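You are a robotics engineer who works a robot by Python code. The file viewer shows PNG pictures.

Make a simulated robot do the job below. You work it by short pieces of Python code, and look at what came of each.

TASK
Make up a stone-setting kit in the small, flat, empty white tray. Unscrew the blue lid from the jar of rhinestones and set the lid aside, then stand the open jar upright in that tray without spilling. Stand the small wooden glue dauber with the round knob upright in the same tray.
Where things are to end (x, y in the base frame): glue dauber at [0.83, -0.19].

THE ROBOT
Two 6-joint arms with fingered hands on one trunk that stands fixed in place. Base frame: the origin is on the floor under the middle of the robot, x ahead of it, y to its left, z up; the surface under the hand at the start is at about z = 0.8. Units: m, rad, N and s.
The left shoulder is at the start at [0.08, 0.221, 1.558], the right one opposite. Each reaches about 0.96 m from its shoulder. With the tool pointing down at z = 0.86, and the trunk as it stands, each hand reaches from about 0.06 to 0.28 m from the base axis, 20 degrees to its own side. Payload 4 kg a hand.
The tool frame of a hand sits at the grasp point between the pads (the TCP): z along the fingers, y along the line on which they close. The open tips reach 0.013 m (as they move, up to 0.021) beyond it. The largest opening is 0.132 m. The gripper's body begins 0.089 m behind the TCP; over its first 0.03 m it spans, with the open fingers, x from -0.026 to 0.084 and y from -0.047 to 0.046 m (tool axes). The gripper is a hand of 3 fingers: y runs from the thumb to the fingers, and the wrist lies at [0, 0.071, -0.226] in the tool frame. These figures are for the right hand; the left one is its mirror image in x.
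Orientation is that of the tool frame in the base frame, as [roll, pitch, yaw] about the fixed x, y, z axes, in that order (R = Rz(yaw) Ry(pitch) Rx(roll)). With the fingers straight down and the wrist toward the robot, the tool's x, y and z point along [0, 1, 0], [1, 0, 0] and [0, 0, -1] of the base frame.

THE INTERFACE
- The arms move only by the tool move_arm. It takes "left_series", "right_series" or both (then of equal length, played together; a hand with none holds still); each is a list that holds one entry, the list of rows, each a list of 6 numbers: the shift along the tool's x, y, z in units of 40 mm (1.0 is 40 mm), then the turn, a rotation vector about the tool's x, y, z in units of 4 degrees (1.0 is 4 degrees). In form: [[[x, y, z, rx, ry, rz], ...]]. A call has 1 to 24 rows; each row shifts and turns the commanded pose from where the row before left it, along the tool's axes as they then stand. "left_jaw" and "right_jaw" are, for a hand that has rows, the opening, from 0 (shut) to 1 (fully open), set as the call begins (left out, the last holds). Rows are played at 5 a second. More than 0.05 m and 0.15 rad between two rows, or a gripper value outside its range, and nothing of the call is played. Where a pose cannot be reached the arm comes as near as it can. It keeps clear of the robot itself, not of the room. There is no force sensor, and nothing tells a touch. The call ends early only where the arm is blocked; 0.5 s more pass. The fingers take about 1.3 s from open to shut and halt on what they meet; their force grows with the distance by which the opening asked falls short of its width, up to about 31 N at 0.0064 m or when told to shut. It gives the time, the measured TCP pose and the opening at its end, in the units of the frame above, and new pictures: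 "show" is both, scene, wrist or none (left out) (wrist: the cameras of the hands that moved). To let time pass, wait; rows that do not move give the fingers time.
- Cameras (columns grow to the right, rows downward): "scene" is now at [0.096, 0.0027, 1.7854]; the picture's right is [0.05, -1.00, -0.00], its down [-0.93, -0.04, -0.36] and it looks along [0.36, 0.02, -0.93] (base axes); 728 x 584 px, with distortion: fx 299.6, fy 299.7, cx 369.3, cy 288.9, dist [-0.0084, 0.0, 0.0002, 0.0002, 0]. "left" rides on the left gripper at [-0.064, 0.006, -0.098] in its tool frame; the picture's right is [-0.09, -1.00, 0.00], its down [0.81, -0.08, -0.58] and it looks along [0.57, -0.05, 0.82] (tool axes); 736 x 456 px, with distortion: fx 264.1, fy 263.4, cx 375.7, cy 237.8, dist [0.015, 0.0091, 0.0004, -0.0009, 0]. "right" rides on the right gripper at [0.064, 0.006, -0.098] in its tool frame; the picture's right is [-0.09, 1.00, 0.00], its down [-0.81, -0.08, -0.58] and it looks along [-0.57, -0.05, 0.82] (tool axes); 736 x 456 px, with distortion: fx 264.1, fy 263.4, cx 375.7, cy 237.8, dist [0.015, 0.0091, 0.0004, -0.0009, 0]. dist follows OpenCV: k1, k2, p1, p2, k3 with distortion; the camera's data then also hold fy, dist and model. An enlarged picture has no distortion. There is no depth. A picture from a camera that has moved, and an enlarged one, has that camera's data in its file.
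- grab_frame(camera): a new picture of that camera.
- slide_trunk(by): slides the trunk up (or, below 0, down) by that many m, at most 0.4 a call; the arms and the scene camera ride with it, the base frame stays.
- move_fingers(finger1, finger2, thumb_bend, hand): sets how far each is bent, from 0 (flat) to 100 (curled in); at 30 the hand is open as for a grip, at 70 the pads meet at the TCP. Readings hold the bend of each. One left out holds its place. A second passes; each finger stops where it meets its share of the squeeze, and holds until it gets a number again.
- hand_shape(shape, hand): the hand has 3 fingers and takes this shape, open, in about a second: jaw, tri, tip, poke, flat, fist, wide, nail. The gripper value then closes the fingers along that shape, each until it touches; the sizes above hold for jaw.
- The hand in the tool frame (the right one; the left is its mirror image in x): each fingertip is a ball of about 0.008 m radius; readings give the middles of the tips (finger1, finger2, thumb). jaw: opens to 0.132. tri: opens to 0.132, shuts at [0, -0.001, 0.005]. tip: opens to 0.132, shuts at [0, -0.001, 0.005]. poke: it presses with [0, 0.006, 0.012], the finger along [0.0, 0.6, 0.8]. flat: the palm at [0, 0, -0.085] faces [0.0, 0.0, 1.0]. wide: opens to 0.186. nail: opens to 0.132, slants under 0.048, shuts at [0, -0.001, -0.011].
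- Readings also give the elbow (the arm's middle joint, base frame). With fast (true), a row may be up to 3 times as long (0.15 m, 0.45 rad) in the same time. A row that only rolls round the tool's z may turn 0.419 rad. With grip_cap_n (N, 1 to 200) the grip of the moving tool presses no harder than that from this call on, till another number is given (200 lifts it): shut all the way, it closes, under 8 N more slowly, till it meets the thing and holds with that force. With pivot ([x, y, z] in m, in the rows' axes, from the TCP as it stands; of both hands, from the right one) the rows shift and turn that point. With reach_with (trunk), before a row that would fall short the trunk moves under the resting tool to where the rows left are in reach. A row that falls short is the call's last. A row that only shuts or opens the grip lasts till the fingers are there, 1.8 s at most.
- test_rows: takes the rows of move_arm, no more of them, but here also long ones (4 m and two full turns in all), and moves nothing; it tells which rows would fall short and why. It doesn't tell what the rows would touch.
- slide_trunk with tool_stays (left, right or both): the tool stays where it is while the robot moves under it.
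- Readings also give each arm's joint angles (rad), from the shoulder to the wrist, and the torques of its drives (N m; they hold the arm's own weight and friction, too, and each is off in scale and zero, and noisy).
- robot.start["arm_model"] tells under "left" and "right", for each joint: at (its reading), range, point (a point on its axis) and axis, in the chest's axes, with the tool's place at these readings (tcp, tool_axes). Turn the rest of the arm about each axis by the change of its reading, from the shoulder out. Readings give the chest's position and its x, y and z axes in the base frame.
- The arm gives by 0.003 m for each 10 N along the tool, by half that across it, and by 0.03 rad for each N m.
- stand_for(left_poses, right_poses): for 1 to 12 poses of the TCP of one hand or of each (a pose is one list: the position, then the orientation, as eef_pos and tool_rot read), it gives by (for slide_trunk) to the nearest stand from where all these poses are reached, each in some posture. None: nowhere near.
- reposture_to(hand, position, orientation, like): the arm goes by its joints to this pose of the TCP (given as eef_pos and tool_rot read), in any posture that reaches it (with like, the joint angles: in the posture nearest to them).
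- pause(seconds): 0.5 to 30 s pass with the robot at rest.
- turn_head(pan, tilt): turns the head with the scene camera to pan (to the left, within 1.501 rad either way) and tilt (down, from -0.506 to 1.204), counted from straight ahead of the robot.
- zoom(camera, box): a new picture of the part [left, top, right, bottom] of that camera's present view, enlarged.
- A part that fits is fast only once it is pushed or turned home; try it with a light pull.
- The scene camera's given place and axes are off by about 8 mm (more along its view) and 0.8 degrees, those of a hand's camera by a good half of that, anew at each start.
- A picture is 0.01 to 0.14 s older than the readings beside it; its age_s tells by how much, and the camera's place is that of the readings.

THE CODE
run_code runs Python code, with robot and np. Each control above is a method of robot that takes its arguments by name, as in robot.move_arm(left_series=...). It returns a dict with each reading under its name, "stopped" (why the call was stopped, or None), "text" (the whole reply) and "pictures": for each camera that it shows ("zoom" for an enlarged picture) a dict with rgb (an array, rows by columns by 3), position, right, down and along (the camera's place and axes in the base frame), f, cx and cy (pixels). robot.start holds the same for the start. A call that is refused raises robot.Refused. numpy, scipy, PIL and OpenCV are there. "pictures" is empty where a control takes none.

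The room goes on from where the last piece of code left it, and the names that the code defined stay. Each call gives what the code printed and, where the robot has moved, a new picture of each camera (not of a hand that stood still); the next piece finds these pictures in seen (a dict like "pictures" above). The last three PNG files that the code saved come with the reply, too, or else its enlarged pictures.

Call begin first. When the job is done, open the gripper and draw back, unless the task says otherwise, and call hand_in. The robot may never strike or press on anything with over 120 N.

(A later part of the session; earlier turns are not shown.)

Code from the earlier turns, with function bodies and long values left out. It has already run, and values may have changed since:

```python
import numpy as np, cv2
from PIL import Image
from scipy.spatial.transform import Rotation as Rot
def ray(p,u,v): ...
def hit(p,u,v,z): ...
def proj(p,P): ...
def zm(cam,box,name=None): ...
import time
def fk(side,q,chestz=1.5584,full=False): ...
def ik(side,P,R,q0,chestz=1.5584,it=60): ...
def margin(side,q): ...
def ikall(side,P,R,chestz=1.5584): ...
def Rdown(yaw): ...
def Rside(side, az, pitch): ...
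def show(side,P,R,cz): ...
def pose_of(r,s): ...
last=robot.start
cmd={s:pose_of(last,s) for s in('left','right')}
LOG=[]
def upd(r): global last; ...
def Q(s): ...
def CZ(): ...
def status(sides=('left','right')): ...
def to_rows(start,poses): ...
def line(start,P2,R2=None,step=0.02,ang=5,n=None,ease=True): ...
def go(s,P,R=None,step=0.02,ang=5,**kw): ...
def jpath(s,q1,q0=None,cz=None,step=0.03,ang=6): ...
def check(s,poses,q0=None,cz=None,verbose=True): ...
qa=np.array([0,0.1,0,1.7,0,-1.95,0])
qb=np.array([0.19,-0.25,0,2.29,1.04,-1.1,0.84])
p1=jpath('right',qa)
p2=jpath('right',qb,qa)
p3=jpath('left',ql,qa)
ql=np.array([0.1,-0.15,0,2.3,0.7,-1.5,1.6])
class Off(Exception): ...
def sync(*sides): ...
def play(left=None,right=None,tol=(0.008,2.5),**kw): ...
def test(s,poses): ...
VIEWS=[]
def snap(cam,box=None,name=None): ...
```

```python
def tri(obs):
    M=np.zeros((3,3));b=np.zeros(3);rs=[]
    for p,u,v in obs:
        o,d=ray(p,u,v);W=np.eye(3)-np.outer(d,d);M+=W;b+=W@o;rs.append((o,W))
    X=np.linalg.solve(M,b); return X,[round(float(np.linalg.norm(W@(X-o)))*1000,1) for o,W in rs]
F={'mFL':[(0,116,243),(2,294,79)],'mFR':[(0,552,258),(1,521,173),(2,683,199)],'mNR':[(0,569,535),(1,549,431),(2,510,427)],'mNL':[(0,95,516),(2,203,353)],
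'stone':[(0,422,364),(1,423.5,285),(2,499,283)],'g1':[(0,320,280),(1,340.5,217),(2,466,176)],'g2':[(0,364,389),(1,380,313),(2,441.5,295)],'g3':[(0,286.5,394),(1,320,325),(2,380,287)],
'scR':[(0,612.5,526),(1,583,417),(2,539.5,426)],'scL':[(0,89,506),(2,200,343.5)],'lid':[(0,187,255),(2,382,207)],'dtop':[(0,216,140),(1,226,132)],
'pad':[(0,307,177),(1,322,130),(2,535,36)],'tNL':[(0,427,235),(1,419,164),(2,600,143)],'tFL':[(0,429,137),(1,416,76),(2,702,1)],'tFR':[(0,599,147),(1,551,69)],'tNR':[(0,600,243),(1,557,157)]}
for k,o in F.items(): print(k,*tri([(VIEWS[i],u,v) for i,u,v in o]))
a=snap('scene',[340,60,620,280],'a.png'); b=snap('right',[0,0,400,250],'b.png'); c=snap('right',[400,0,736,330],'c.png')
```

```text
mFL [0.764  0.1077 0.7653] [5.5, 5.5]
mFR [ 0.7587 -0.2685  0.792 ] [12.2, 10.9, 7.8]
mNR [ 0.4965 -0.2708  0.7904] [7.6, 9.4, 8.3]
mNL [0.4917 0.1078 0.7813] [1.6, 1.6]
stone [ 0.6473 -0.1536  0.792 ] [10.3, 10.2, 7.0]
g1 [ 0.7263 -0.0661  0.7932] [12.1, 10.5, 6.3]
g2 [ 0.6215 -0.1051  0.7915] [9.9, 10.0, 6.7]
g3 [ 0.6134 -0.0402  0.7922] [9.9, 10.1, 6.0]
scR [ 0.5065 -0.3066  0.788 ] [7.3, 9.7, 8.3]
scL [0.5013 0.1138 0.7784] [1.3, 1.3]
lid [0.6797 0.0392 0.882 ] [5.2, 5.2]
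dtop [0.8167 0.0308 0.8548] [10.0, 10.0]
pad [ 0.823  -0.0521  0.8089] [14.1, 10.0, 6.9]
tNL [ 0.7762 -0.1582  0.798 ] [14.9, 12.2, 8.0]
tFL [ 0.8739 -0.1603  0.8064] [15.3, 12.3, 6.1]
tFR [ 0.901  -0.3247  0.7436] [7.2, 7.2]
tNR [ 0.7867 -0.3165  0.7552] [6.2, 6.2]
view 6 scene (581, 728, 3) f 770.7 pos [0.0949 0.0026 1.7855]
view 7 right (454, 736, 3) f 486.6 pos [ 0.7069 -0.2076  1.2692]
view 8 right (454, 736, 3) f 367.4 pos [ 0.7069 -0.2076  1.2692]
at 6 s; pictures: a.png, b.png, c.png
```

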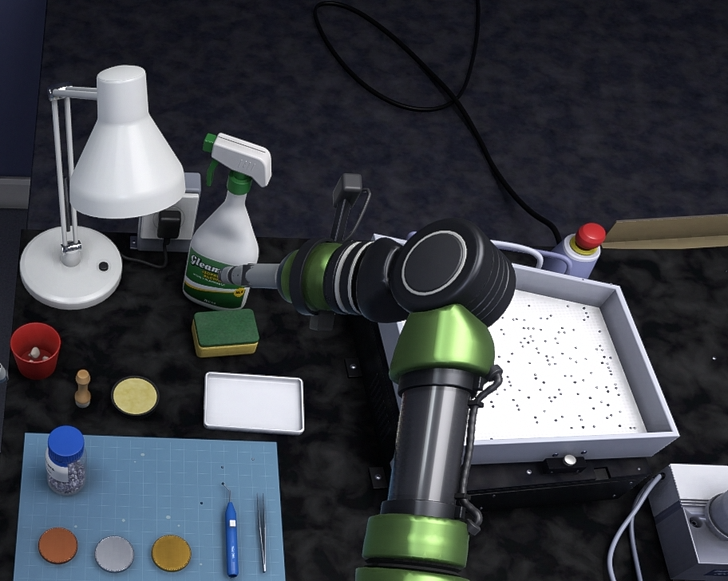

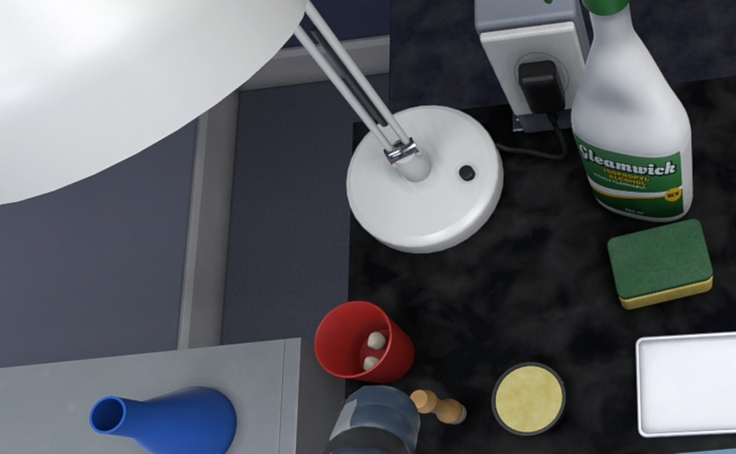

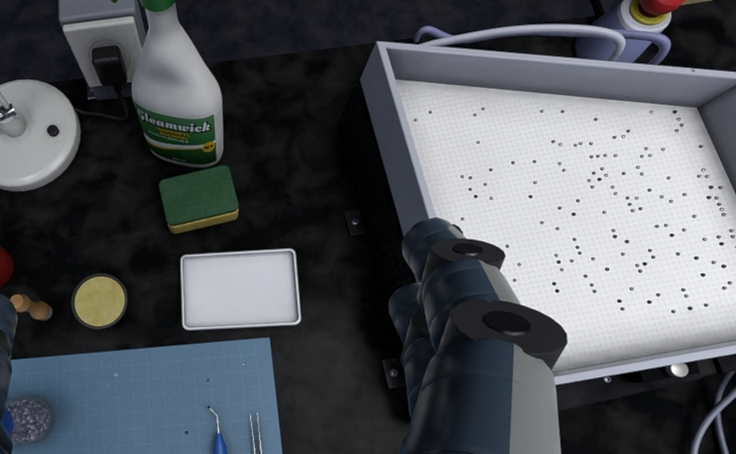

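```python
from scipy.optimize import least_squares
def circ_fit(obs,x0,fixz=None):
    def f(x):
        out=[]
        for p,pts in obs:
            for u,v in pts:
                z=x[2] if fixz is None else fixz
                H=hit(p,u,v,z); out.append(np.hypot(H[0]-x[0],H[1]-x[1])-x[3])
        return np.array(out)
    s=least_squares(f,x0); return s.x,np.abs(s.fun).max()
print('lamp rim',circ_fit([(VIEWS[6],[(71,188),(80,207),(128,219),(170,208),(185,185)]),(VIEWS[7],[(0,203),(150,150),(270,60),(307,0)])],[0.83,-0.02,1.17,0.07]))
print('feeder far-left top',tri([(VIEWS[6],376,235),(VIEWS[8],377,42)]))
print('spray cap',tri([(VIEWS[6],238,187),(VIEWS[8],157,3)]))
path=line(cmd['right'],[0.56,-0.15,1.15],Rside('right',10,40),step=0.025)
check('right',path); test('right',path)
```

```text
lamp rim (array([ 0.8791, -0.0159,  1.1667,  0.0972]), np.float64(0.014285940940816158))
feeder far-left top (array([ 1.3404, -0.5361,  0.6337]), [8.2, 8.2])
spray cap (array([ 0.9877, -0.1735,  1.0349]), [8.6, 8.6])
right n 9 min margin 0.44 err 0.0000 jump 0.08 end q [ 0.0893 -0.1038  2.1212  0.8979 -1.423   1.1206]
every row is in reach
right fingertips at the last pose, as now bent (base frame): [[0.583, -0.221, 1.156], [0.568, -0.224, 1.138], [0.549, -0.076, 1.148]]
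at 6 s; pictures: scene
```

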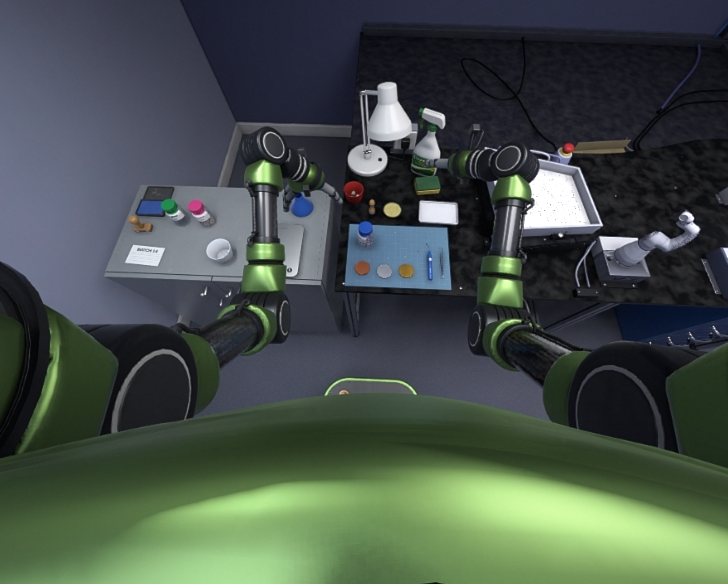

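```python
pl=line(cmd['left'],[0.56,0.16,1.17],Rside('left',-20,40),step=0.025)
check('left',pl)
play(left=pl,right=path); status()
snap('right');snap('left');snap('scene')
r=upd(robot.slide_trunk(by=-0.17)); 
for s in cmd: cmd[s]=(cmd[s][0]+[0,0,-0.17],cmd[s][1])
status()
snap('right');snap('left');snap('scene')
```

```text
left n 11 min margin 0.29 err 0.0000 jump 0.09 end q [ 0.1871 -0.0197  2.0955  1.0263 -1.655   1.0299]
left P [0.5605 0.1583 1.1691] dP(mm) [ 0.5 -1.7 -0.9] dR(deg) [-0.02  0.11 -0.04] gap 0.132 bend [30.0, 30.0, 30.0] 
   q [ 0.185 -0.024  2.105  1.025 -1.656  1.035] tq [ 1.37  7.36  6.36  0.77  0.74 -0.19]
right P [ 0.5584 -0.15    1.1508] dP(mm) [-1.6  0.   0.8] dR(deg) [-0.07  0.08  0.07] gap 0.1318 bend [30.0, 30.0, 30.0] 
   q [ 0.091 -0.112  2.136  0.897 -1.429  1.122] tq [1.03 9.92 6.97 0.46 0.41 0.07]
chest [0.0027, 0.0006, 1.5571] clock 8.5
view 9 right (456, 736, 3) f 264.1 pos [ 0.5269 -0.1629  1.264 ]
view 10 left (456, 736, 3) f 264.1 pos [0.531  0.1749 1.2816]
view 11 scene (584, 728, 3) f 299.6 pos [0.0926 0.0028 1.7856]
left P [0.5601 0.1599 1.0019] dP(mm) [ 0.1 -0.1  1.9] dR(deg) [-0.02  0.11 -0.04] gap 0.132 bend [30.0, 30.0, 30.0] 
   q [ 0.183 -0.023  2.101  1.025 -1.655  1.035] tq [ 0.87  6.98  5.95  0.62  0.95 -0.16]
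right P [ 0.5584 -0.1509  0.9816] dP(mm) [-1.6 -0.9  1.6] dR(deg) [-0.07  0.08  0.07] gap 0.1318 bend [30.0, 30.0, 30.0] 
   q [ 0.089 -0.112  2.133  0.897 -1.426  1.121] tq [ 0.95  9.47  6.22  0.57  0.5  -0.01]
chest [0.0027, 0.0005, 1.3885] clock 11.1
view 12 right (456, 736, 3) f 264.1 pos [ 0.5268 -0.1614  1.0946]
view 13 left (456, 736, 3) f 264.1 pos [0.5308 0.1754 1.1109]
view 14 scene (584, 728, 3) f 299.6 pos [0.0922 0.0028 1.6167]
at 11 s; pictures: scene, right, left
```

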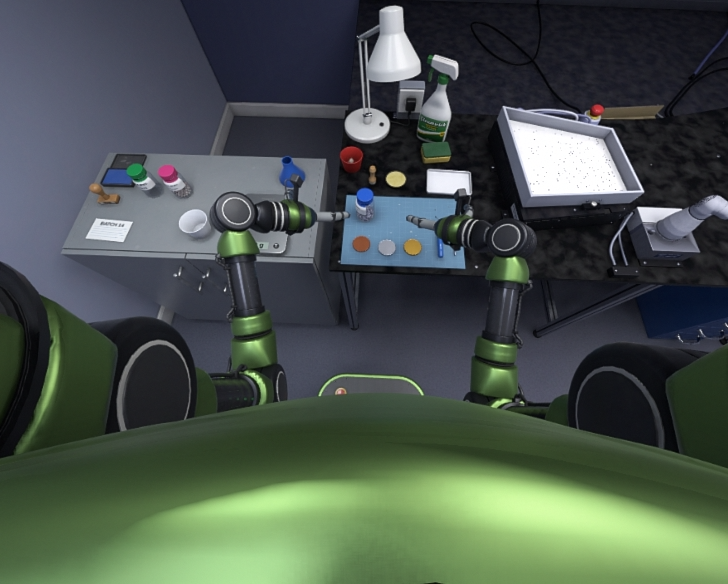

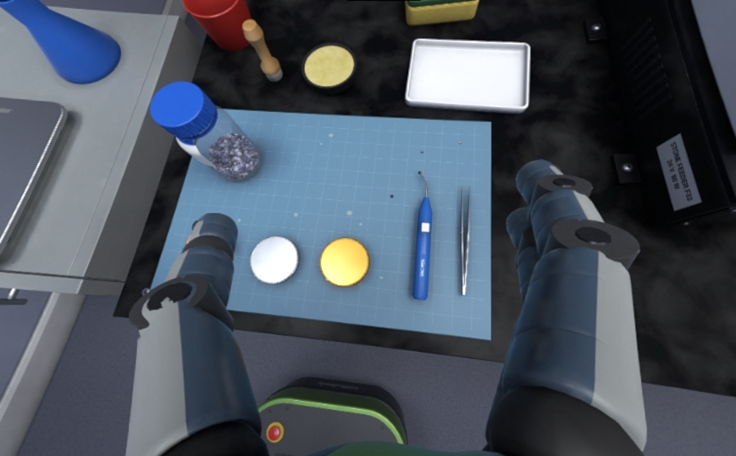

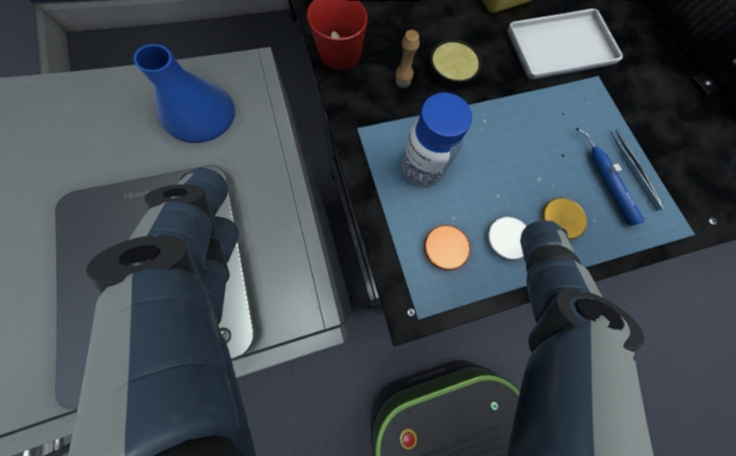

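```python
seq=[(([0.56,0.17,0.98],Rside('left',-40,25)),([0.56,-0.17,0.95],Rside('right',30,20))),
     (([0.52,0.12,0.98],Rside('left',0,20)),([0.52,-0.14,0.92],Rside('right',0,15))),
     (([0.58,0.12,1.0],Rside('left',-20,60)),([0.66,-0.2,0.98],Rside('right',-15,35)))]
for (l,r_) in seq:
    pl=line(cmd['left'],*l); pr=line(cmd['right'],*r_)
    a=check('left',pl); b=check('right',pr)
    assert min(margin('left',q) for q in a)>0.05 and min(margin('right',q) for q in b)>0.05
    play(left=pl,right=pr); status()
    snap('right');snap('left')
ims=[VIEWS[i]['rgb'] for i in range(15,19)]
Image.fromarray(np.vstack([np.hstack(ims[:2]),np.hstack(ims[2:])])).save('a.png')
```

```text
left n 6 min margin 0.14 err 0.0000 jump 0.11 end q [ 0.35    0.0434  1.8124  1.3046 -1.8681  0.4986]
right n 7 min margin 0.38 err 0.0000 jump 0.13 end q [ 0.3373 -0.0791  1.8049  1.3114 -1.6293  0.3747]
left P [0.5607 0.1683 0.9799] dP(mm) [ 0.7 -1.7 -0.1] dR(deg) [-0.01 -0.18  0.27] gap 0.132 bend [30.0, 30.0, 30.0] 
   q [ 0.349  0.035  1.82   1.306 -1.862  0.496] tq [ 0.62  8.54  6.09  0.85  0.68 -0.19]
right P [ 0.5583 -0.1705  0.951 ] dP(mm) [-1.7 -0.5  1. ] dR(deg) [-0.3  -0.06  0.04] gap 0.1318 bend [30.0, 30.0, 30.0] 
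   q [ 0.339 -0.089  1.82   1.309 -1.63   0.377] tq [ 0.94  9.95  6.12  0.81  0.1  -0.09]
chest [0.0029, 0.0005, 1.3884] clock 13.4
view 15 right (456, 736, 3) f 264.1 pos [ 0.501  -0.211   1.0454]
view 16 left (456, 736, 3) f 264.1 pos [0.5164 0.2122 1.077 ]
left n 10 min margin 0.18 err 0.0000 jump 0.15 end q [-0.1308 -0.4043  2.1681  0.9244 -0.7488  0.8534]
right n 8 min margin 0.43 err 0.0000 jump 0.16 end q [-0.0449 -0.4178  1.9473  1.304  -0.683   0.3534]
left P [0.5207 0.1183 0.9808] dP(mm) [ 0.7 -1.7  0.8] dR(deg) [0.05 0.04 0.35] gap 0.132 bend [30.0, 30.0, 30.0] 
   q [-0.145 -0.405  2.168  0.911 -0.733  0.867] tq [ 1.11  0.99  6.69  0.45  1.04 -0.14]
right P [ 0.5186 -0.139   0.9209] dP(mm) [-1.4  1.   0.9] dR(deg) [-0.25  0.06  0.06] gap 0.1318 bend [30.0, 30.0, 30.0] 
   q [-0.045 -0.422  1.951  1.304 -0.684  0.351] tq [ 1.37  4.92  6.98  0.5  -0.01 -0.09]
chest [0.0006, 0.0001, 1.3903] clock 16.0
view 17 right (456, 736, 3) f 264.1 pos [ 0.44   -0.146   1.0079]
view 18 left (456, 736, 3) f 264.1 pos [0.4505 0.1222 1.0737]
left n 10 min margin 0.16 err 0.0000 jump 0.15 end q [ 0.0102  0.2116  1.9652  0.8704 -1.843   1.4127]
right n 10 min margin 0.58 err 0.0000 jump 0.15 end q [-0.0008  0.0377  1.9151  0.5818 -0.9843  1.3901]
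left P [0.5824 0.1178 0.9995] dP(mm) [ 2.4 -2.2 -0.5] dR(deg) [-0.01 -0.26 -0.04] gap 0.132 bend [30.0, 30.0, 30.0] 
   q [ 0.005  0.209  1.974  0.867 -1.84   1.415] tq [ 1.07 12.53  5.93  0.45  0.87 -0.11]
right P [ 0.6589 -0.2     0.9801] dP(mm) [-1.1  0.   0.1] dR(deg) [-0.11 -0.21  0.09] gap 0.1318 bend [30.0, 30.0, 30.0] 
   q [-0.002  0.028  1.93   0.581 -0.984  1.389] tq [ 0.86 13.8   7.27  0.19  0.58 -0.04]
chest [0.0026, -0.0006, 1.3878] clock 19.3
view 19 right (456, 736, 3) f 264.1 pos [ 0.6154 -0.1937  1.0891]
view 20 left (456, 736, 3) f 264.1 pos [0.5906 0.1212 1.1158]
at 19 s; pictures: scene, right, left, a.png
```

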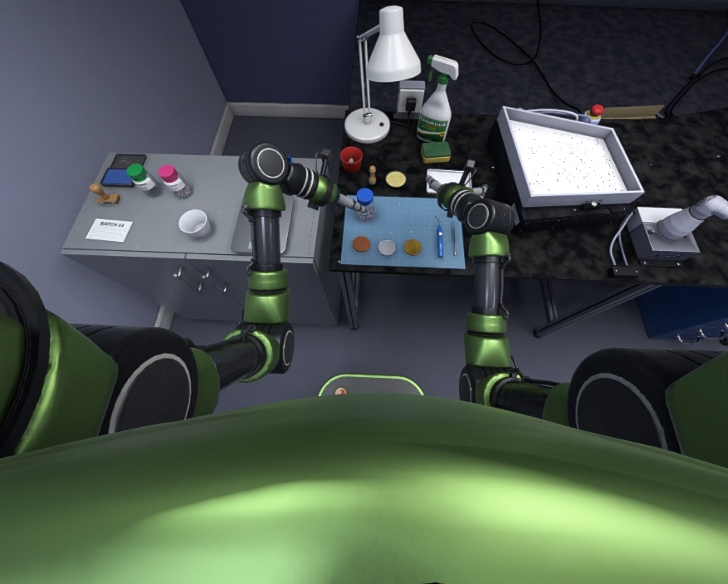

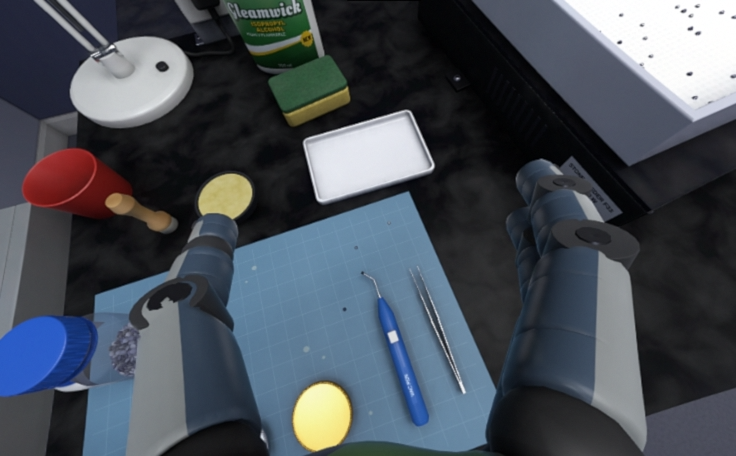

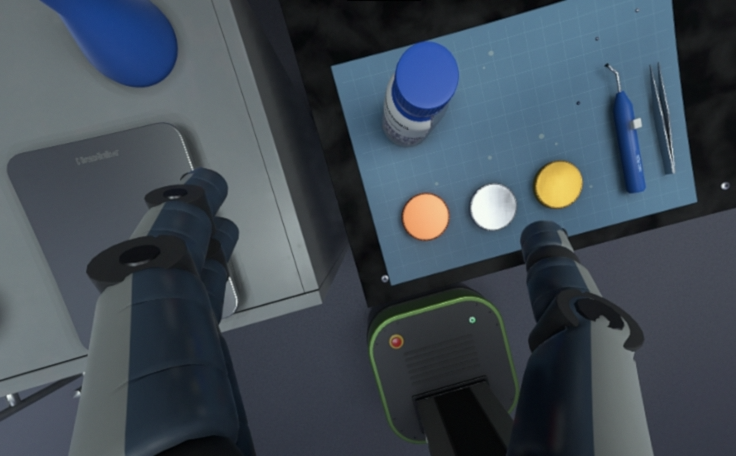

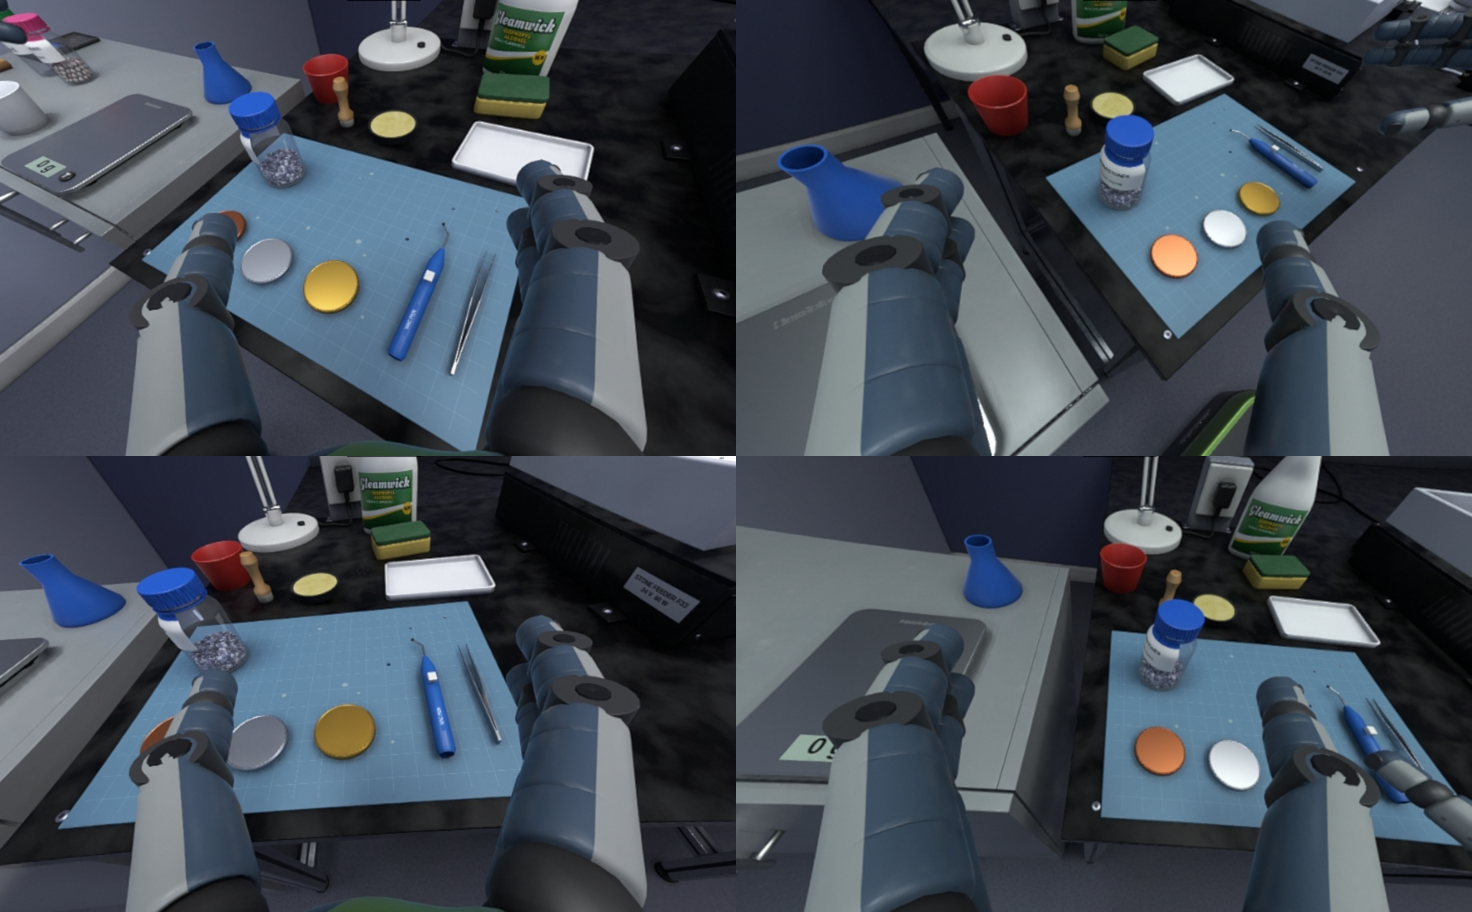

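```python
from scipy.ndimage import map_coordinates, gaussian_filter
CAL={c:np.zeros(6) for c in('left','right','scene')}
def campose(p,cal=None,extra=None):
    cal=CAL[p['cam']] if cal is None else cal
    if extra is not None: cal=cal+extra
    R=np.array([p['right'],p['down'],p['along']]).T; U,_,Vt=np.linalg.svd(R); R=U@Vt
    return np.array(p['position'])+R@cal[:3], R@Rot.from_rotvec(cal[3:]).as_matrix()
def Kof(p): return np.array([[p['f'],0,p['cx']],[0,p.get('fy',p['f']),p['cy']],[0,0,1.]]), np.array(p.get('dist',np.zeros(5)),float)
def PJ(p,X,cal=None,extra=None):
    o,R=campose(p,cal,extra); Y=(np.atleast_2d(X)-o)@R; K,D=Kof(p)
    return cv2.projectPoints(Y,np.zeros(3),np.zeros(3),K,D)[0].reshape(-1,2)
def RAY(p,uv,cal=None,extra=None):
    o,R=campose(p,cal,extra); K,D=Kof(p)
    n=cv2.undistortPoints(np.array(uv,float).reshape(-1,1,2),K,D).reshape(-1,2)
    d=np.c_[n,np.ones(len(n))]@R.T; return o,d/np.linalg.norm(d,axis=1)[:,None]
def HIT(p,uv,z,cal=None,extra=None):
    o,d=RAY(p,uv,cal,extra); return o+d*((z-o[2])/d[:,2])[:,None]
def TRI(obs):
    M=np.zeros((3,3));b=np.zeros(3);rs=[]
    for p,u,v in obs:
        p=VIEWS[p] if isinstance(p,int) else p
        o,d=RAY(p,[(u,v)]);d=d[0];W=np.eye(3)-np.outer(d,d);M+=W;b+=W@o;rs.append((o,W))
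    X=np.linalg.solve(M,b); return X,[round(float(np.linalg.norm(W@(X-o)))*1000,1) for o,W in rs]
def fmask(cam):
    m=np.zeros((456,736),np.uint8)
    if cam=='right':
        polys=[[(185,205),(245,205),(245,320),(275,456),(118,456),(120,295),(160,270)],[(505,150),(560,150),(600,175),(650,240),(660,456),(475,456),(505,290),(497,210)],[(250,435),(500,435),(500,456),(250,456)]]
    else:
        polys=[[(190,160),(235,170),(247,230),(235,320),(262,456),(60,456),(78,255),(138,190)],[(513,213),(575,213),(610,280),(655,320),(660,456),(497,456),(520,310)]]
    for pl in polys: cv2.fillPoly(m,[np.array(pl)],1)
    return m
def matcorners(m):
    c,s=np.cos(m[2]),np.sin(m[2]); ex=np.array([c,s,0]);ey=np.array([-s,c,0]);C=np.array([m[0],m[1],m[5]])
    return [C+a*m[3]/2*ex+b*m[4]/2*ey for a,b in((-1,1),(1,1),(1,-1),(-1,-1))]
def detect(p,m,rng):
    im=gaussian_filter(p['rgb'].astype(float),(0.6,0.6,0)); H,W=im.shape[:2]; cs=matcorners(m); C=np.mean(cs,0); out=[]
    fm=fmask(p['cam']) if p['cam']!='scene' else np.zeros((H,W))
    for e in range(4):
        a,b=cs[e],cs[(e+1)%4]
        for t in np.linspace(0.05,0.95,30):
            X=a+(b-a)*t; o,R=campose(p)
            if ((X-o)@R)[2]<0.05 or np.abs(((X-o)@R)[:2]).max()>1.6*((X-o)@R)[2]: continue
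            u,u2,uc=PJ(p,[X,X+(b-a)*0.01,X+(C-X)*0.02]); d=(u2-u)/np.linalg.norm(u2-u); n=np.array([-d[1],d[0]]); n*=np.sign(n@(uc-u))
            ss=np.arange(-rng,rng+.01,0.25); pts=u+ss[:,None]*n
            if pts.min()<4 or pts[:,0].max()>W-5 or pts[:,1].max()>H-5 or fm[pts[:,1].astype(int),pts[:,0].astype(int)].any(): continue
            col=np.array([map_coordinates(im[...,k],[pts[:,1],pts[:,0]],order=1) for k in range(3)]).T
            g=col[:,1]; gr=g[8:]-g[:-8]; k=np.argmax(gr)+4
            if k<10 or k>len(ss)-11: continue
            ci,co=col[k+10],col[k-10]
            if not(co.max()<60 and ci[2]>ci[0]+25 and ci[1]>ci[0]+15 and ci[1]>75 and ci[2]<ci[1]*1.5): continue
            mid=(ci[1]+co[1])/2; seg=g[k-10:k+11]; j=np.argmax(seg>mid); s=ss[k-10+j-1]+0.25*(mid-seg[j-1])/(seg[j]-seg[j-1])
            out.append((e,*(u+s*n)))
    return np.array(out)
VIEWS.append(dict(robot.start['pictures']['right'],cam='right')); 
use=[0,3,4,9,10,12,13,14,15,16,17,18,19,20,len(VIEWS)-1]
mat=np.array([0.63,-0.08,0,0.26,0.38,0.795])
def solve(use,rng):
    global mat
    det={i:detect(VIEWS[i],mat,rng*(1.5 if i==0 else 1)) for i in use}; us=[i for i in use if len(det[i])>5]
    def f(x):
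        m=x[:6]; cal=dict(zip(('left','right','scene'),x[6:24].reshape(3,6))); ex=x[24:].reshape(-1,6); cs=matcorners(m); out=[]
        for k,i in enumerate(us):
            p=VIEWS[i]; D=det[i]; o,d=RAY(p,D[:,1:],cal[p['cam']],ex[k])
            N=np.array([np.cross(cs[e]-o,cs[(e+1)%4]-o) for e in range(4)]); N/=np.linalg.norm(N,axis=1)[:,None]
            r=np.sum(N[D[:,0].astype(int)]*d,1)*280/0.6; out.append(np.sign(r)*np.sqrt(2*np.log1p(r*r/2)))
        for c in cal: out.append(cal[c]/(np.r_[[0.003]*3,[0.005]*3]*(2 if c=='scene' else 1)))
        out.append((ex/np.r_[[0.0006]*3,[0.0015]*3]).ravel())
        return np.concatenate(out)
    x0=np.r_[mat,CAL['left'],CAL['right'],CAL['scene'],np.zeros(6*len(us))]
    s=least_squares(f,x0,x_scale=0.001,max_nfev=40); mat=s.x[:6]
    for c,v in zip(('left','right','scene'),s.x[6:24].reshape(3,6)): CAL[c]=v
    cov=np.linalg.inv(s.jac.T@s.jac)
    print({i:len(det[i]) for i in use},'rms',np.sqrt(np.mean(s.fun**2)),'\nmat',mat,np.sqrt(np.diag(cov))[:6]); print(CAL); return s
t=time.time()
for rng in (14,8,6): s=solve(use,rng)
print(s.x[24:].reshape(-1,6)*1000, time.time()-t)
```

```text
{0: 114, 3: 80, 4: 102, 9: 95, 10: 96, 12: 52, 13: 103, 14: 95, 15: 49, 16: 96, 17: 54, 18: 94, 19: 39, 20: 92, 21: 44} rms 0.2771792517065768 
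mat [ 0.6303 -0.0764  0.0019  0.2605  0.381   0.8005] [0.0005 0.0006 0.0016 0.0005 0.0007 0.0007]
{'left': array([-0.0014, -0.0004,  0.0007,  0.0006, -0.0025, -0.0023]), 'right': array([ 0.0032,  0.0032, -0.003 , -0.0048,  0.0061,  0.0074]), 'scene': array([-0.0039, -0.0006, -0.0069,  0.013 ,  0.0006,  0.0017])}
{0: 116, 3: 78, 4: 102, 9: 93, 10: 96, 12: 83, 13: 102, 14: 97, 15: 56, 16: 98, 17: 81, 18: 94, 19: 50, 20: 93, 21: 45} rms 0.2706925129860401 
mat [ 0.6303 -0.0764  0.0016  0.2606  0.381   0.8004] [0.0005 0.0006 0.0016 0.0005 0.0007 0.0007]
{'left': array([-0.0015, -0.0005,  0.0006,  0.0006, -0.0026, -0.0021]), 'right': array([ 0.0029,  0.003 , -0.003 , -0.0052,  0.0068,  0.0077]), 'scene': array([-0.0037, -0.0005, -0.0068,  0.0132,  0.0003,  0.0019])}
{0: 116, 3: 78, 4: 102, 9: 95, 10: 97, 12: 91, 13: 102, 14: 92, 15: 59, 16: 98, 17: 83, 18: 95, 19: 52, 20: 94, 21: 46} rms 0.22491443359602153 
mat [ 0.6303 -0.0764  0.0015  0.2605  0.381   0.8004] [0.0005 0.0006 0.0016 0.0005 0.0007 0.0007]
{'left': array([-0.0015, -0.0005,  0.0007,  0.0005, -0.0025, -0.002 ]), 'right': array([ 0.0029,  0.003 , -0.003 , -0.0053,  0.0068,  0.0077]), 'scene': array([-0.003 , -0.0005, -0.0066,  0.0132, -0.0003,  0.0016])}
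[[-0.0697 -0.0489 -0.1753  0.7544 -0.2713 -0.2807]
 [ 0.0948 -0.1323  0.1268  0.7045  0.4887  0.7985]
 [ 0.4754  0.0788 -0.3357  0.0083  1.3997 -0.5323]
 [-0.3421  0.2425  0.4041 -0.9038 -0.943   0.6509]
 [ 0.1359  0.1531  0.3334 -0.7563  0.0342 -0.1634]
 [ 0.266   0.1506  0.0719 -0.4285  0.7218 -0.4073]
 [-0.2511 -0.5556 -0.5079  2.0536 -0.0708  0.3149]
 [ 0.0394  0.0435  0.1098 -0.4585  0.2642  0.317 ]
 [-0.3435  0.5833 -0.4501 -0.7182 -0.3655  0.4799]
 [-0.2465 -0.1717 -0.2888  0.705  -0.6701 -0.0332]
 [-0.1755 -0.4111 -0.2455 -0.2709 -0.8764 -0.4284]
 [-0.8288  0.1084  0.3586 -0.7198 -1.4524  0.2874]
 [ 0.2712 -0.2181  0.2095  0.6775  0.8236 -0.5559]
 [ 0.6545  0.3665  0.4665 -1.2413  0.5388 -0.0552]
 [ 0.3457 -0.0963 -0.2364  0.4621  0.7625  0.1592]] 12.018094062805176
at 19 s; pictures: none, as the robot has not moved
```

```python
def crop(i,box,sc=5,name=None,pts=None):
    p=VIEWS[i] if isinstance(i,int) else i
    im=cv2.resize(np.ascontiguousarray(p['rgb'][box[1]:box[3],box[0]:box[2]]),None,fx=sc,fy=sc,interpolation=cv2.INTER_CUBIC)
    if pts is not None:
        for u,v in PJ(p,pts): cv2.circle(im,(int((u-box[0]+.5)*sc),int((v-box[1]+.5)*sc)),1,(255,0,0),-1)
    if name: Image.fromarray(im).save(name)
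    return im
for k in ('lid','dtop','pad','tNL','tFL','tFR','tNR','scL','scR'): print(k,*TRI(F[k]))
snap('left',[360,30,480,160],'a.png'); snap('right',[90,140,210,260],'b.png'); snap('right',[290,95,450,220],'c.png')
```

```text
lid [0.6825 0.0463 0.8993] [0.5, 0.5]
dtop [0.8183 0.0278 0.8665] [1.2, 1.2]
pad [ 0.8258 -0.0517  0.8126] [0.4, 1.0, 1.1]
tNL [ 0.7781 -0.1575  0.8032] [2.0, 1.5, 1.2]
tFL [ 0.8772 -0.1607  0.8089] [0.7, 1.3, 0.6]
tFR [ 0.8709 -0.3114  0.8104] [0.9, 0.9]
tNR [ 0.773  -0.3073  0.8052] [0.8, 0.8]
scL [0.5092 0.1187 0.7965] [0.6, 0.6]
scR [ 0.5094 -0.3027  0.7976] [0.4, 0.5, 0.8]
view 22 left (454, 736, 3) f 936.7 pos [0.5906 0.1212 1.1158]
view 23 right (454, 736, 3) f 1008.2 pos [ 0.6154 -0.1937  1.0891]
view 24 right (454, 736, 3) f 962.8 pos [ 0.6154 -0.1937  1.0891]
at 19 s; pictures: a.png, b.png, c.png
```

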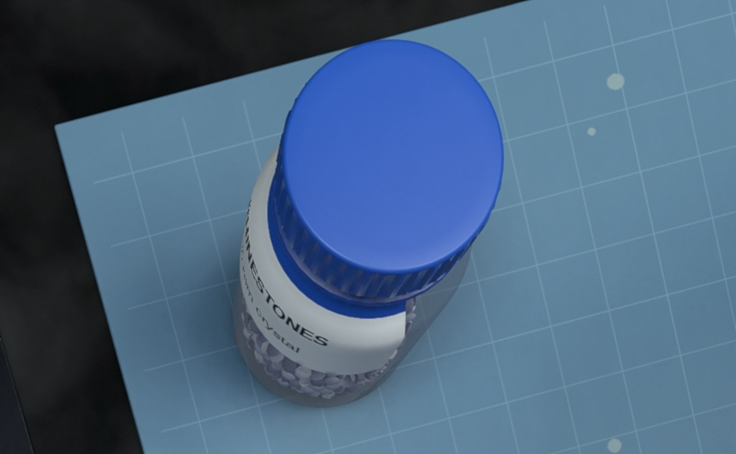

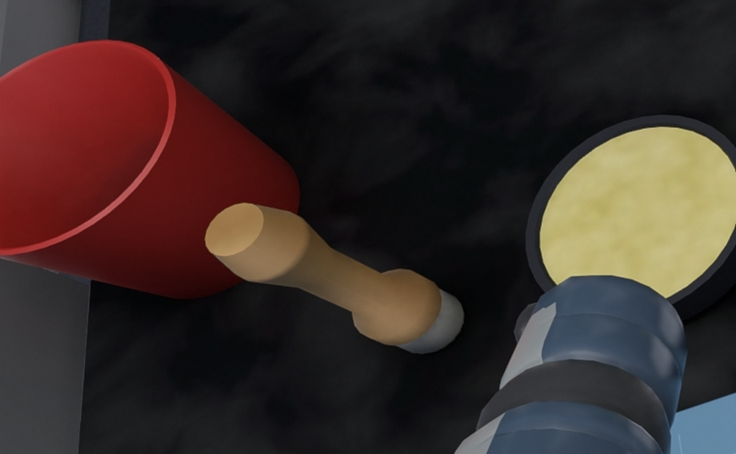

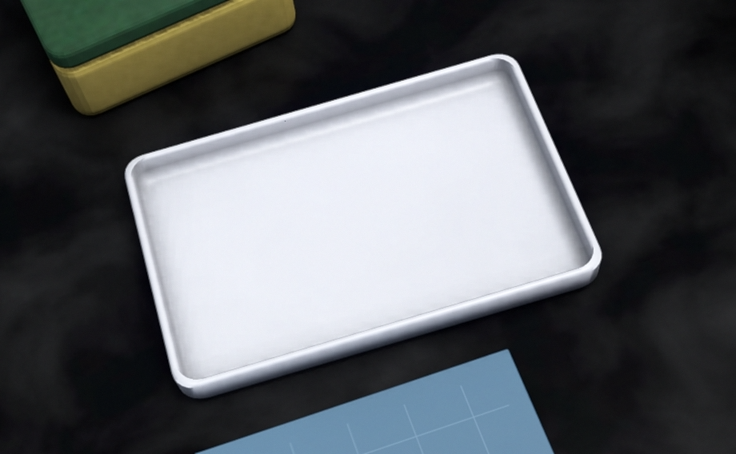

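```python
def circ(c,r,z,n=48):
    a=np.linspace(0,2*np.pi,n,endpoint=False); return np.c_[c[0]+r*np.cos(a),c[1]+r*np.sin(a),np.full(n,z)]
def CF(obs,x0,fixz=None):
    def f(x):
        z=x[2] if fixz is None else fixz
        return np.concatenate([np.hypot(*(HIT(VIEWS[p] if isinstance(p,int) else p,pts,z)[:,:2]-x[:2]).T)-x[3] for p,pts in obs])
    s=least_squares(f,x0); return s.x,np.abs(s.fun).max()
print(TRI([(22,392,156),(0,187,255),(12,178,103),(13,446,115),(17,170,126)]))
print('lid',CF([(22,[(392,40),(503,155),(385,272),(283,160),(470,75),(468,235),(310,235),(315,75)])],[0.68,0.046,0.9,0.025],0.8993))
print('dtop',TRI([(23,235,230),(0,216,140),(1,226,132)]))
print('tray',HIT(VIEWS[24],[(122,160),(511,50),(607,266),(180,389)],0.809))
JC=np.array([0.6825,0.0463])
pts=np.vstack([circ(JC,0.025,0.8993),circ(JC,0.025,0.880),circ(JC,0.028,0.8005),circ(JC,0.028,0.865)])
DC=np.array([0.8183,0.0278])
dp=np.vstack([circ(DC,0.007,0.8665,16),circ(DC,0.011,0.856,16),circ(DC,0.012,0.815,16),circ(DC,0.010,0.797,16)])
a=crop(17,[120,80,300,230],4,pts=np.vstack([pts,dp])); b=crop(16,[310,70,490,220],4,pts=np.vstack([pts,dp]))
c=crop(15,[210,60,390,210],4,pts=np.vstack([pts,dp])); d=crop(12,[140,20,320,170],4,pts=np.vstack([pts,dp]))
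Image.fromarray(np.vstack([np.hstack([a,b]),np.hstack([c,d])])).save('a.png')
```

```text
(array([0.6828, 0.0464, 0.899 ]), [0.8, 0.5, 2.2, 2.3, 1.3])
lid (array([0.6832, 0.0465, 0.9   , 0.0244]), np.float64(0.0006522514284262974))
dtop (array([0.8179, 0.0276, 0.8677]), [0.6, 1.0, 1.5])
tray [[ 0.8789 -0.1603  0.809 ]
 [ 0.8723 -0.31    0.809 ]
 [ 0.7729 -0.3063  0.809 ]
 [ 0.7797 -0.1574  0.809 ]]
at 19 s; pictures: a.png
```

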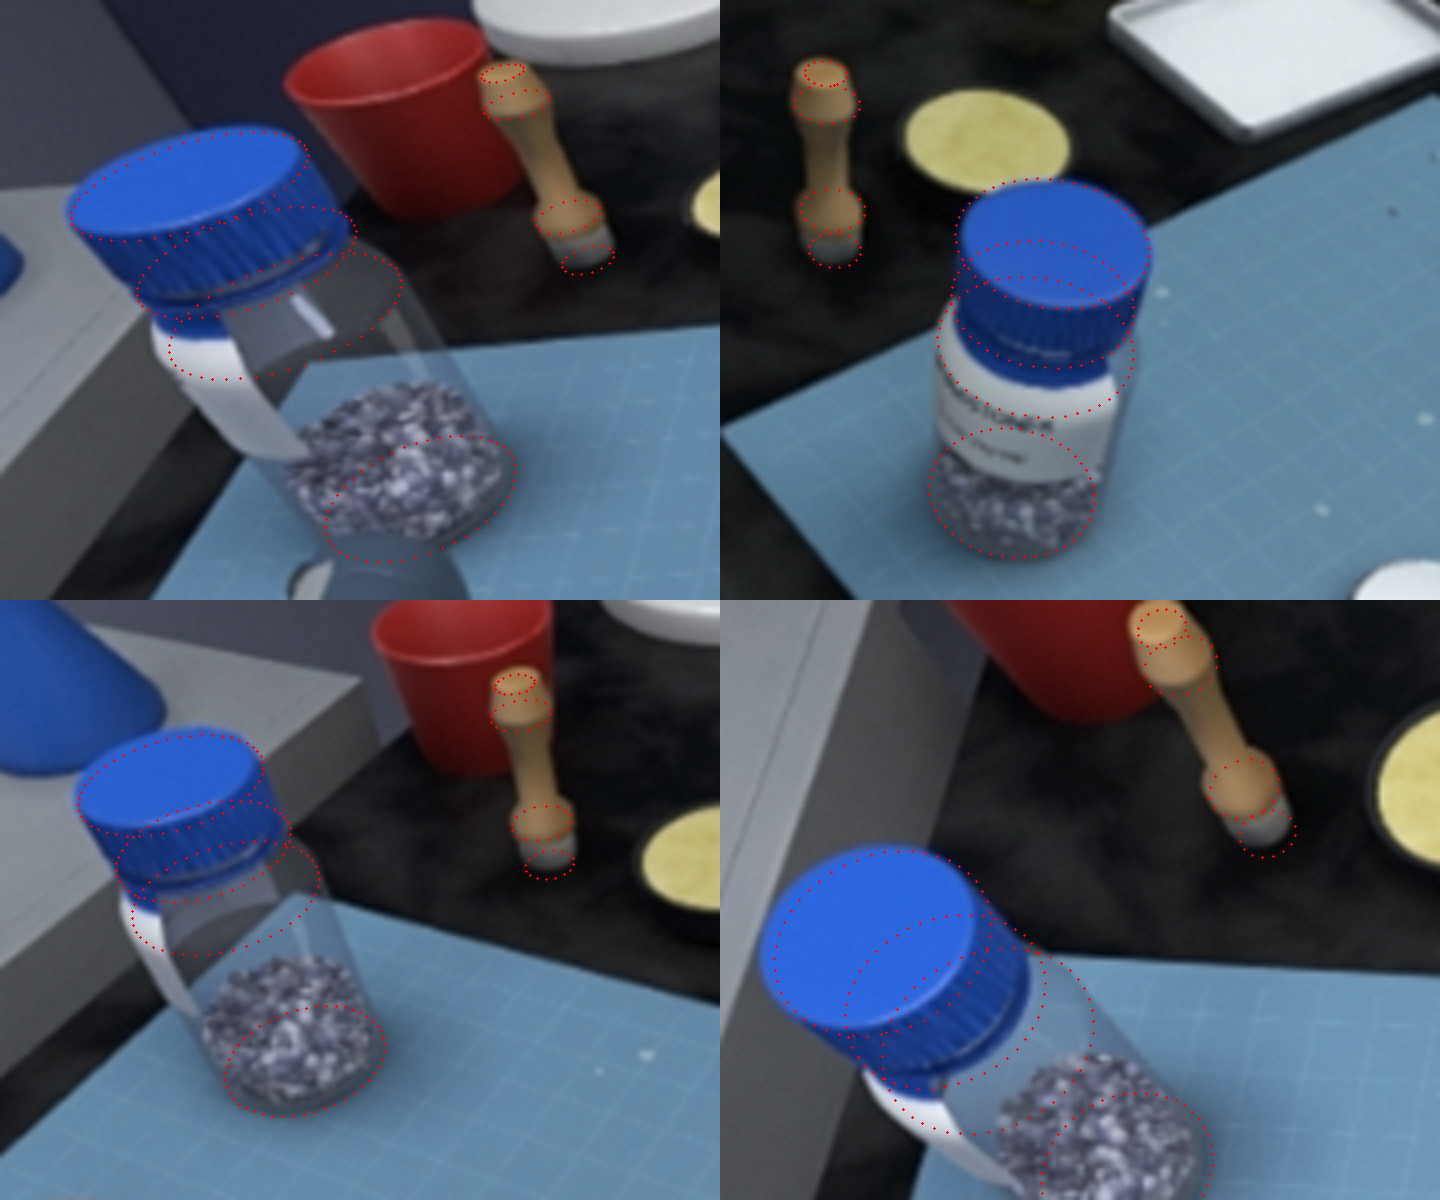

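```python
JC=np.array([0.683,0.0467])
for cz in (1.388,1.35):
    print('cz',cz)
    for yaw in (30,45,60,90,120,135,150): print(' L',yaw,[x for x in show('left',[*JC,0.904],Rdown(yaw),cz) if x[0][4]<0],[x for x in show('left',[*JC,0.96],Rdown(yaw),cz) if x[0][4]<0])
    for az in (0,10,20,30): 
        R=Rside('right',az,10); print(' R',az,[x for x in show('right',[*JC,0.84],R,cz) if x[0][4]<0],[x for x in show('right',np.r_[JC,0.84]-0.07*R[:,2],R,cz) if x[0][4]<0])
    for az in (-30,-20,-10,0): print(' R tray',az,[x for x in show('right',[0.824,-0.266,0.842],Rside('right',az,10),cz) if x[0][4]<0])
print('feeder',TRI([(19,629,165),(14,521,222)]),TRI([(19,697,121),(14,522,206)]),HIT(VIEWS[19],[(652,211),(460,79)],0.8))
```

```text
cz 1.388
 L 30 [] []
 L 45 [([-0.19, 0.96, 0.5, 0.59, -1.85, 1.03], 0.16)] []
 L 60 [([-0.17, 0.85, 0.72, 0.67, -1.79, 1.3], 0.22)] [([-0.17, 0.84, 0.89, 0.7, -1.92, 1.41], 0.09)]
 L 90 [([-0.17, 0.69, 1.01, 0.69, -1.56, 1.78], 0.45)] [([-0.17, 0.71, 1.14, 0.69, -1.68, 1.88], 0.33)]
 L 120 [([-0.2, 0.58, 1.2, 0.52, -1.31, 2.28], 0.69)] [([-0.2, 0.61, 1.32, 0.51, -1.44, 2.35], 0.57)]
 L 135 [([-0.22, 0.54, 1.27, 0.38, -1.22, 2.55], 0.45)] [([-0.22, 0.57, 1.38, 0.36, -1.35, 2.61], 0.39)]
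 L 150 [([-0.25, 0.52, 1.3, 0.19, -1.15, 2.85], 0.15)] [([-0.25, 0.55, 1.41, 0.18, -1.29, 2.88], 0.12)]
 R 0 [([-0.48, 0.22, 1.0, 2.3, -0.31, -0.67], 0.56)] [([-0.56, 0.03, 1.29, 2.27, -0.19, -0.61], 0.59)]
 R 10 [([-0.38, 0.22, 1.01, 1.91, -0.53, -0.35], 0.95)] [([-0.42, 0.0, 1.32, 1.78, -0.47, -0.18], 1.08)]
 R 20 [([-0.29, 0.25, 0.96, 1.75, -0.77, -0.26], 0.93)] [([-0.28, 0.02, 1.29, 1.64, -0.77, -0.12], 1.18)]
 R 30 [([-0.21, 0.32, 0.86, 1.66, -1.01, -0.27], 0.82)] [([-0.16, 0.09, 1.21, 1.57, -1.06, -0.12], 0.95)]
 R tray -30 []
 R tray -20 [([0.07, 0.69, 0.21, 2.41, -0.66, -0.9], 0.18)]
 R tray -10 []
 R tray 0 []
cz 1.35
 L 30 [] []
 L 45 [([-0.19, 0.92, 0.69, 0.62, -1.97, 1.11], 0.03)] []
 L 60 [([-0.17, 0.84, 0.85, 0.69, -1.88, 1.37], 0.13)] [([-0.17, 0.86, 0.98, 0.72, -1.99, 1.48], 0.01)]
 L 90 [([-0.17, 0.7, 1.1, 0.69, -1.64, 1.85], 0.37)] [([-0.17, 0.73, 1.21, 0.7, -1.75, 1.94], 0.26)]
 L 120 [([-0.2, 0.6, 1.29, 0.51, -1.4, 2.33], 0.61)] [([-0.2, 0.64, 1.38, 0.51, -1.52, 2.4], 0.49)]
 L 135 [([-0.22, 0.56, 1.35, 0.36, -1.31, 2.59], 0.41)] [([-0.22, 0.61, 1.44, 0.35, -1.44, 2.64], 0.36)]
 L 150 [([-0.25, 0.54, 1.38, 0.18, -1.25, 2.87], 0.13)] [([-0.25, 0.59, 1.47, 0.18, -1.38, 2.9], 0.11)]
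 R 0 [([-0.48, 0.17, 1.19, 1.88, -0.24, -0.23], 0.99)] [([-0.56, -0.01, 1.44, 1.57, -0.14, 0.09], 1.12)]
 R 10 [([-0.38, 0.17, 1.19, 1.68, -0.5, -0.08], 1.16)] [([-0.42, -0.03, 1.47, 1.54, -0.46, 0.08], 1.1)]
 R 20 [([-0.29, 0.2, 1.15, 1.61, -0.76, -0.06], 1.12)] [([-0.28, -0.01, 1.45, 1.52, -0.77, 0.06], 1.12)]
 R 30 [([-0.21, 0.26, 1.07, 1.56, -1.01, -0.09], 1.0)] [([-0.16, 0.05, 1.37, 1.5, -1.06, 0.02], 0.94)]
 R tray -30 [([-0.01, 0.49, 0.72, 2.48, -0.28, -0.84], 0.38)]
 R tray -20 [([0.07, 0.47, 0.75, 1.99, -0.47, -0.41], 0.72)]
 R tray -10 [([0.15, 0.5, 0.7, 1.81, -0.7, -0.3], 0.67)]
 R tray 0 [([0.22, 0.59, 0.54, 1.74, -0.93, -0.34], 0.5)]
feeder (array([ 0.6749, -0.4603,  0.8319]), [19.0, 19.0]) (array([ 0.66  , -0.4123,  0.9273]), [16.1, 16.1]) [[ 0.6414 -0.5043  0.8   ]
 [ 0.9035 -0.3992  0.8   ]]
at 19 s; pictures: none, as the robot has not moved
```

```python
def safe(s,path,m=0.06):
    qs=check(s,path); assert min(margin(s,q) for q in qs)>m
    p,_=fk(s,qs[-1],CZ()); assert np.linalg.norm(p-path[-1][0])<0.002
    return path
def via(s,*wps,step=0.02,ang=5):
    out=[];cur=cmd[s]
    for P,R in wps:
        out+=line(cur,P,R,step,ang); cur=out[-1]
    return out
RH=Rside('right',15,10); PH=np.r_[JC,0.839]
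pl=safe('left',via('left',([0.62,0.17,1.02],Rside('left',-35,45))))
play(left=pl)
pre=PH-0.09*RH[:,2]
pr=safe('right',via('right',([0.58,-0.08,0.92],RH),(pre+[0,0,0.03],RH),(pre,RH)))
play(right=pr); status()
p=snap('right',[220,60,540,300],'a.png')
pts=np.vstack([circ(JC,0.0248,0.9),circ(JC,0.0248,0.883),circ(JC,0.0285,0.8005),circ(JC,0.0285,0.865)])
crop(p,[0,0,736,454],2,'a.png',pts)
```

```text
left n 6 min margin 0.06 err 0.0000 jump 0.09 end q [ 0.2156  0.2974  1.7998  1.1088 -1.943   0.9719]
right n 18 min margin 0.64 err 0.0000 jump 0.17 end q [-0.3536 -0.0495  1.3814  1.6797 -0.6117 -0.1134]
left P [0.6208 0.1687 1.021 ] dP(mm) [ 0.8 -1.3  1. ] dR(deg) [ 0.17 -0.09  0.2 ] gap 0.132 bend [30.0, 30.0, 30.0] 
   q [ 0.211  0.291  1.81   1.103 -1.939  0.974] tq [ 0.77 14.27  5.72  0.71  0.89 -0.21]
right P [0.5967 0.0245 0.8542] dP(mm) [-0.7  0.7 -0.4] dR(deg) [ 0.02 -0.04 -0.18] gap 0.1318 bend [30.0, 30.0, 30.0] 
   q [-0.36  -0.058  1.389  1.691 -0.604 -0.122] tq [ 0.81 10.97  7.17  0.16 -0.36 -0.04]
chest [0.0028, 0.0, 1.3888] clock 25.4
view 25 right (454, 736, 3) f 501.7 pos [ 0.5153 -0.0043  0.9354]
at 25 s; pictures: scene, right, left, a.png
```

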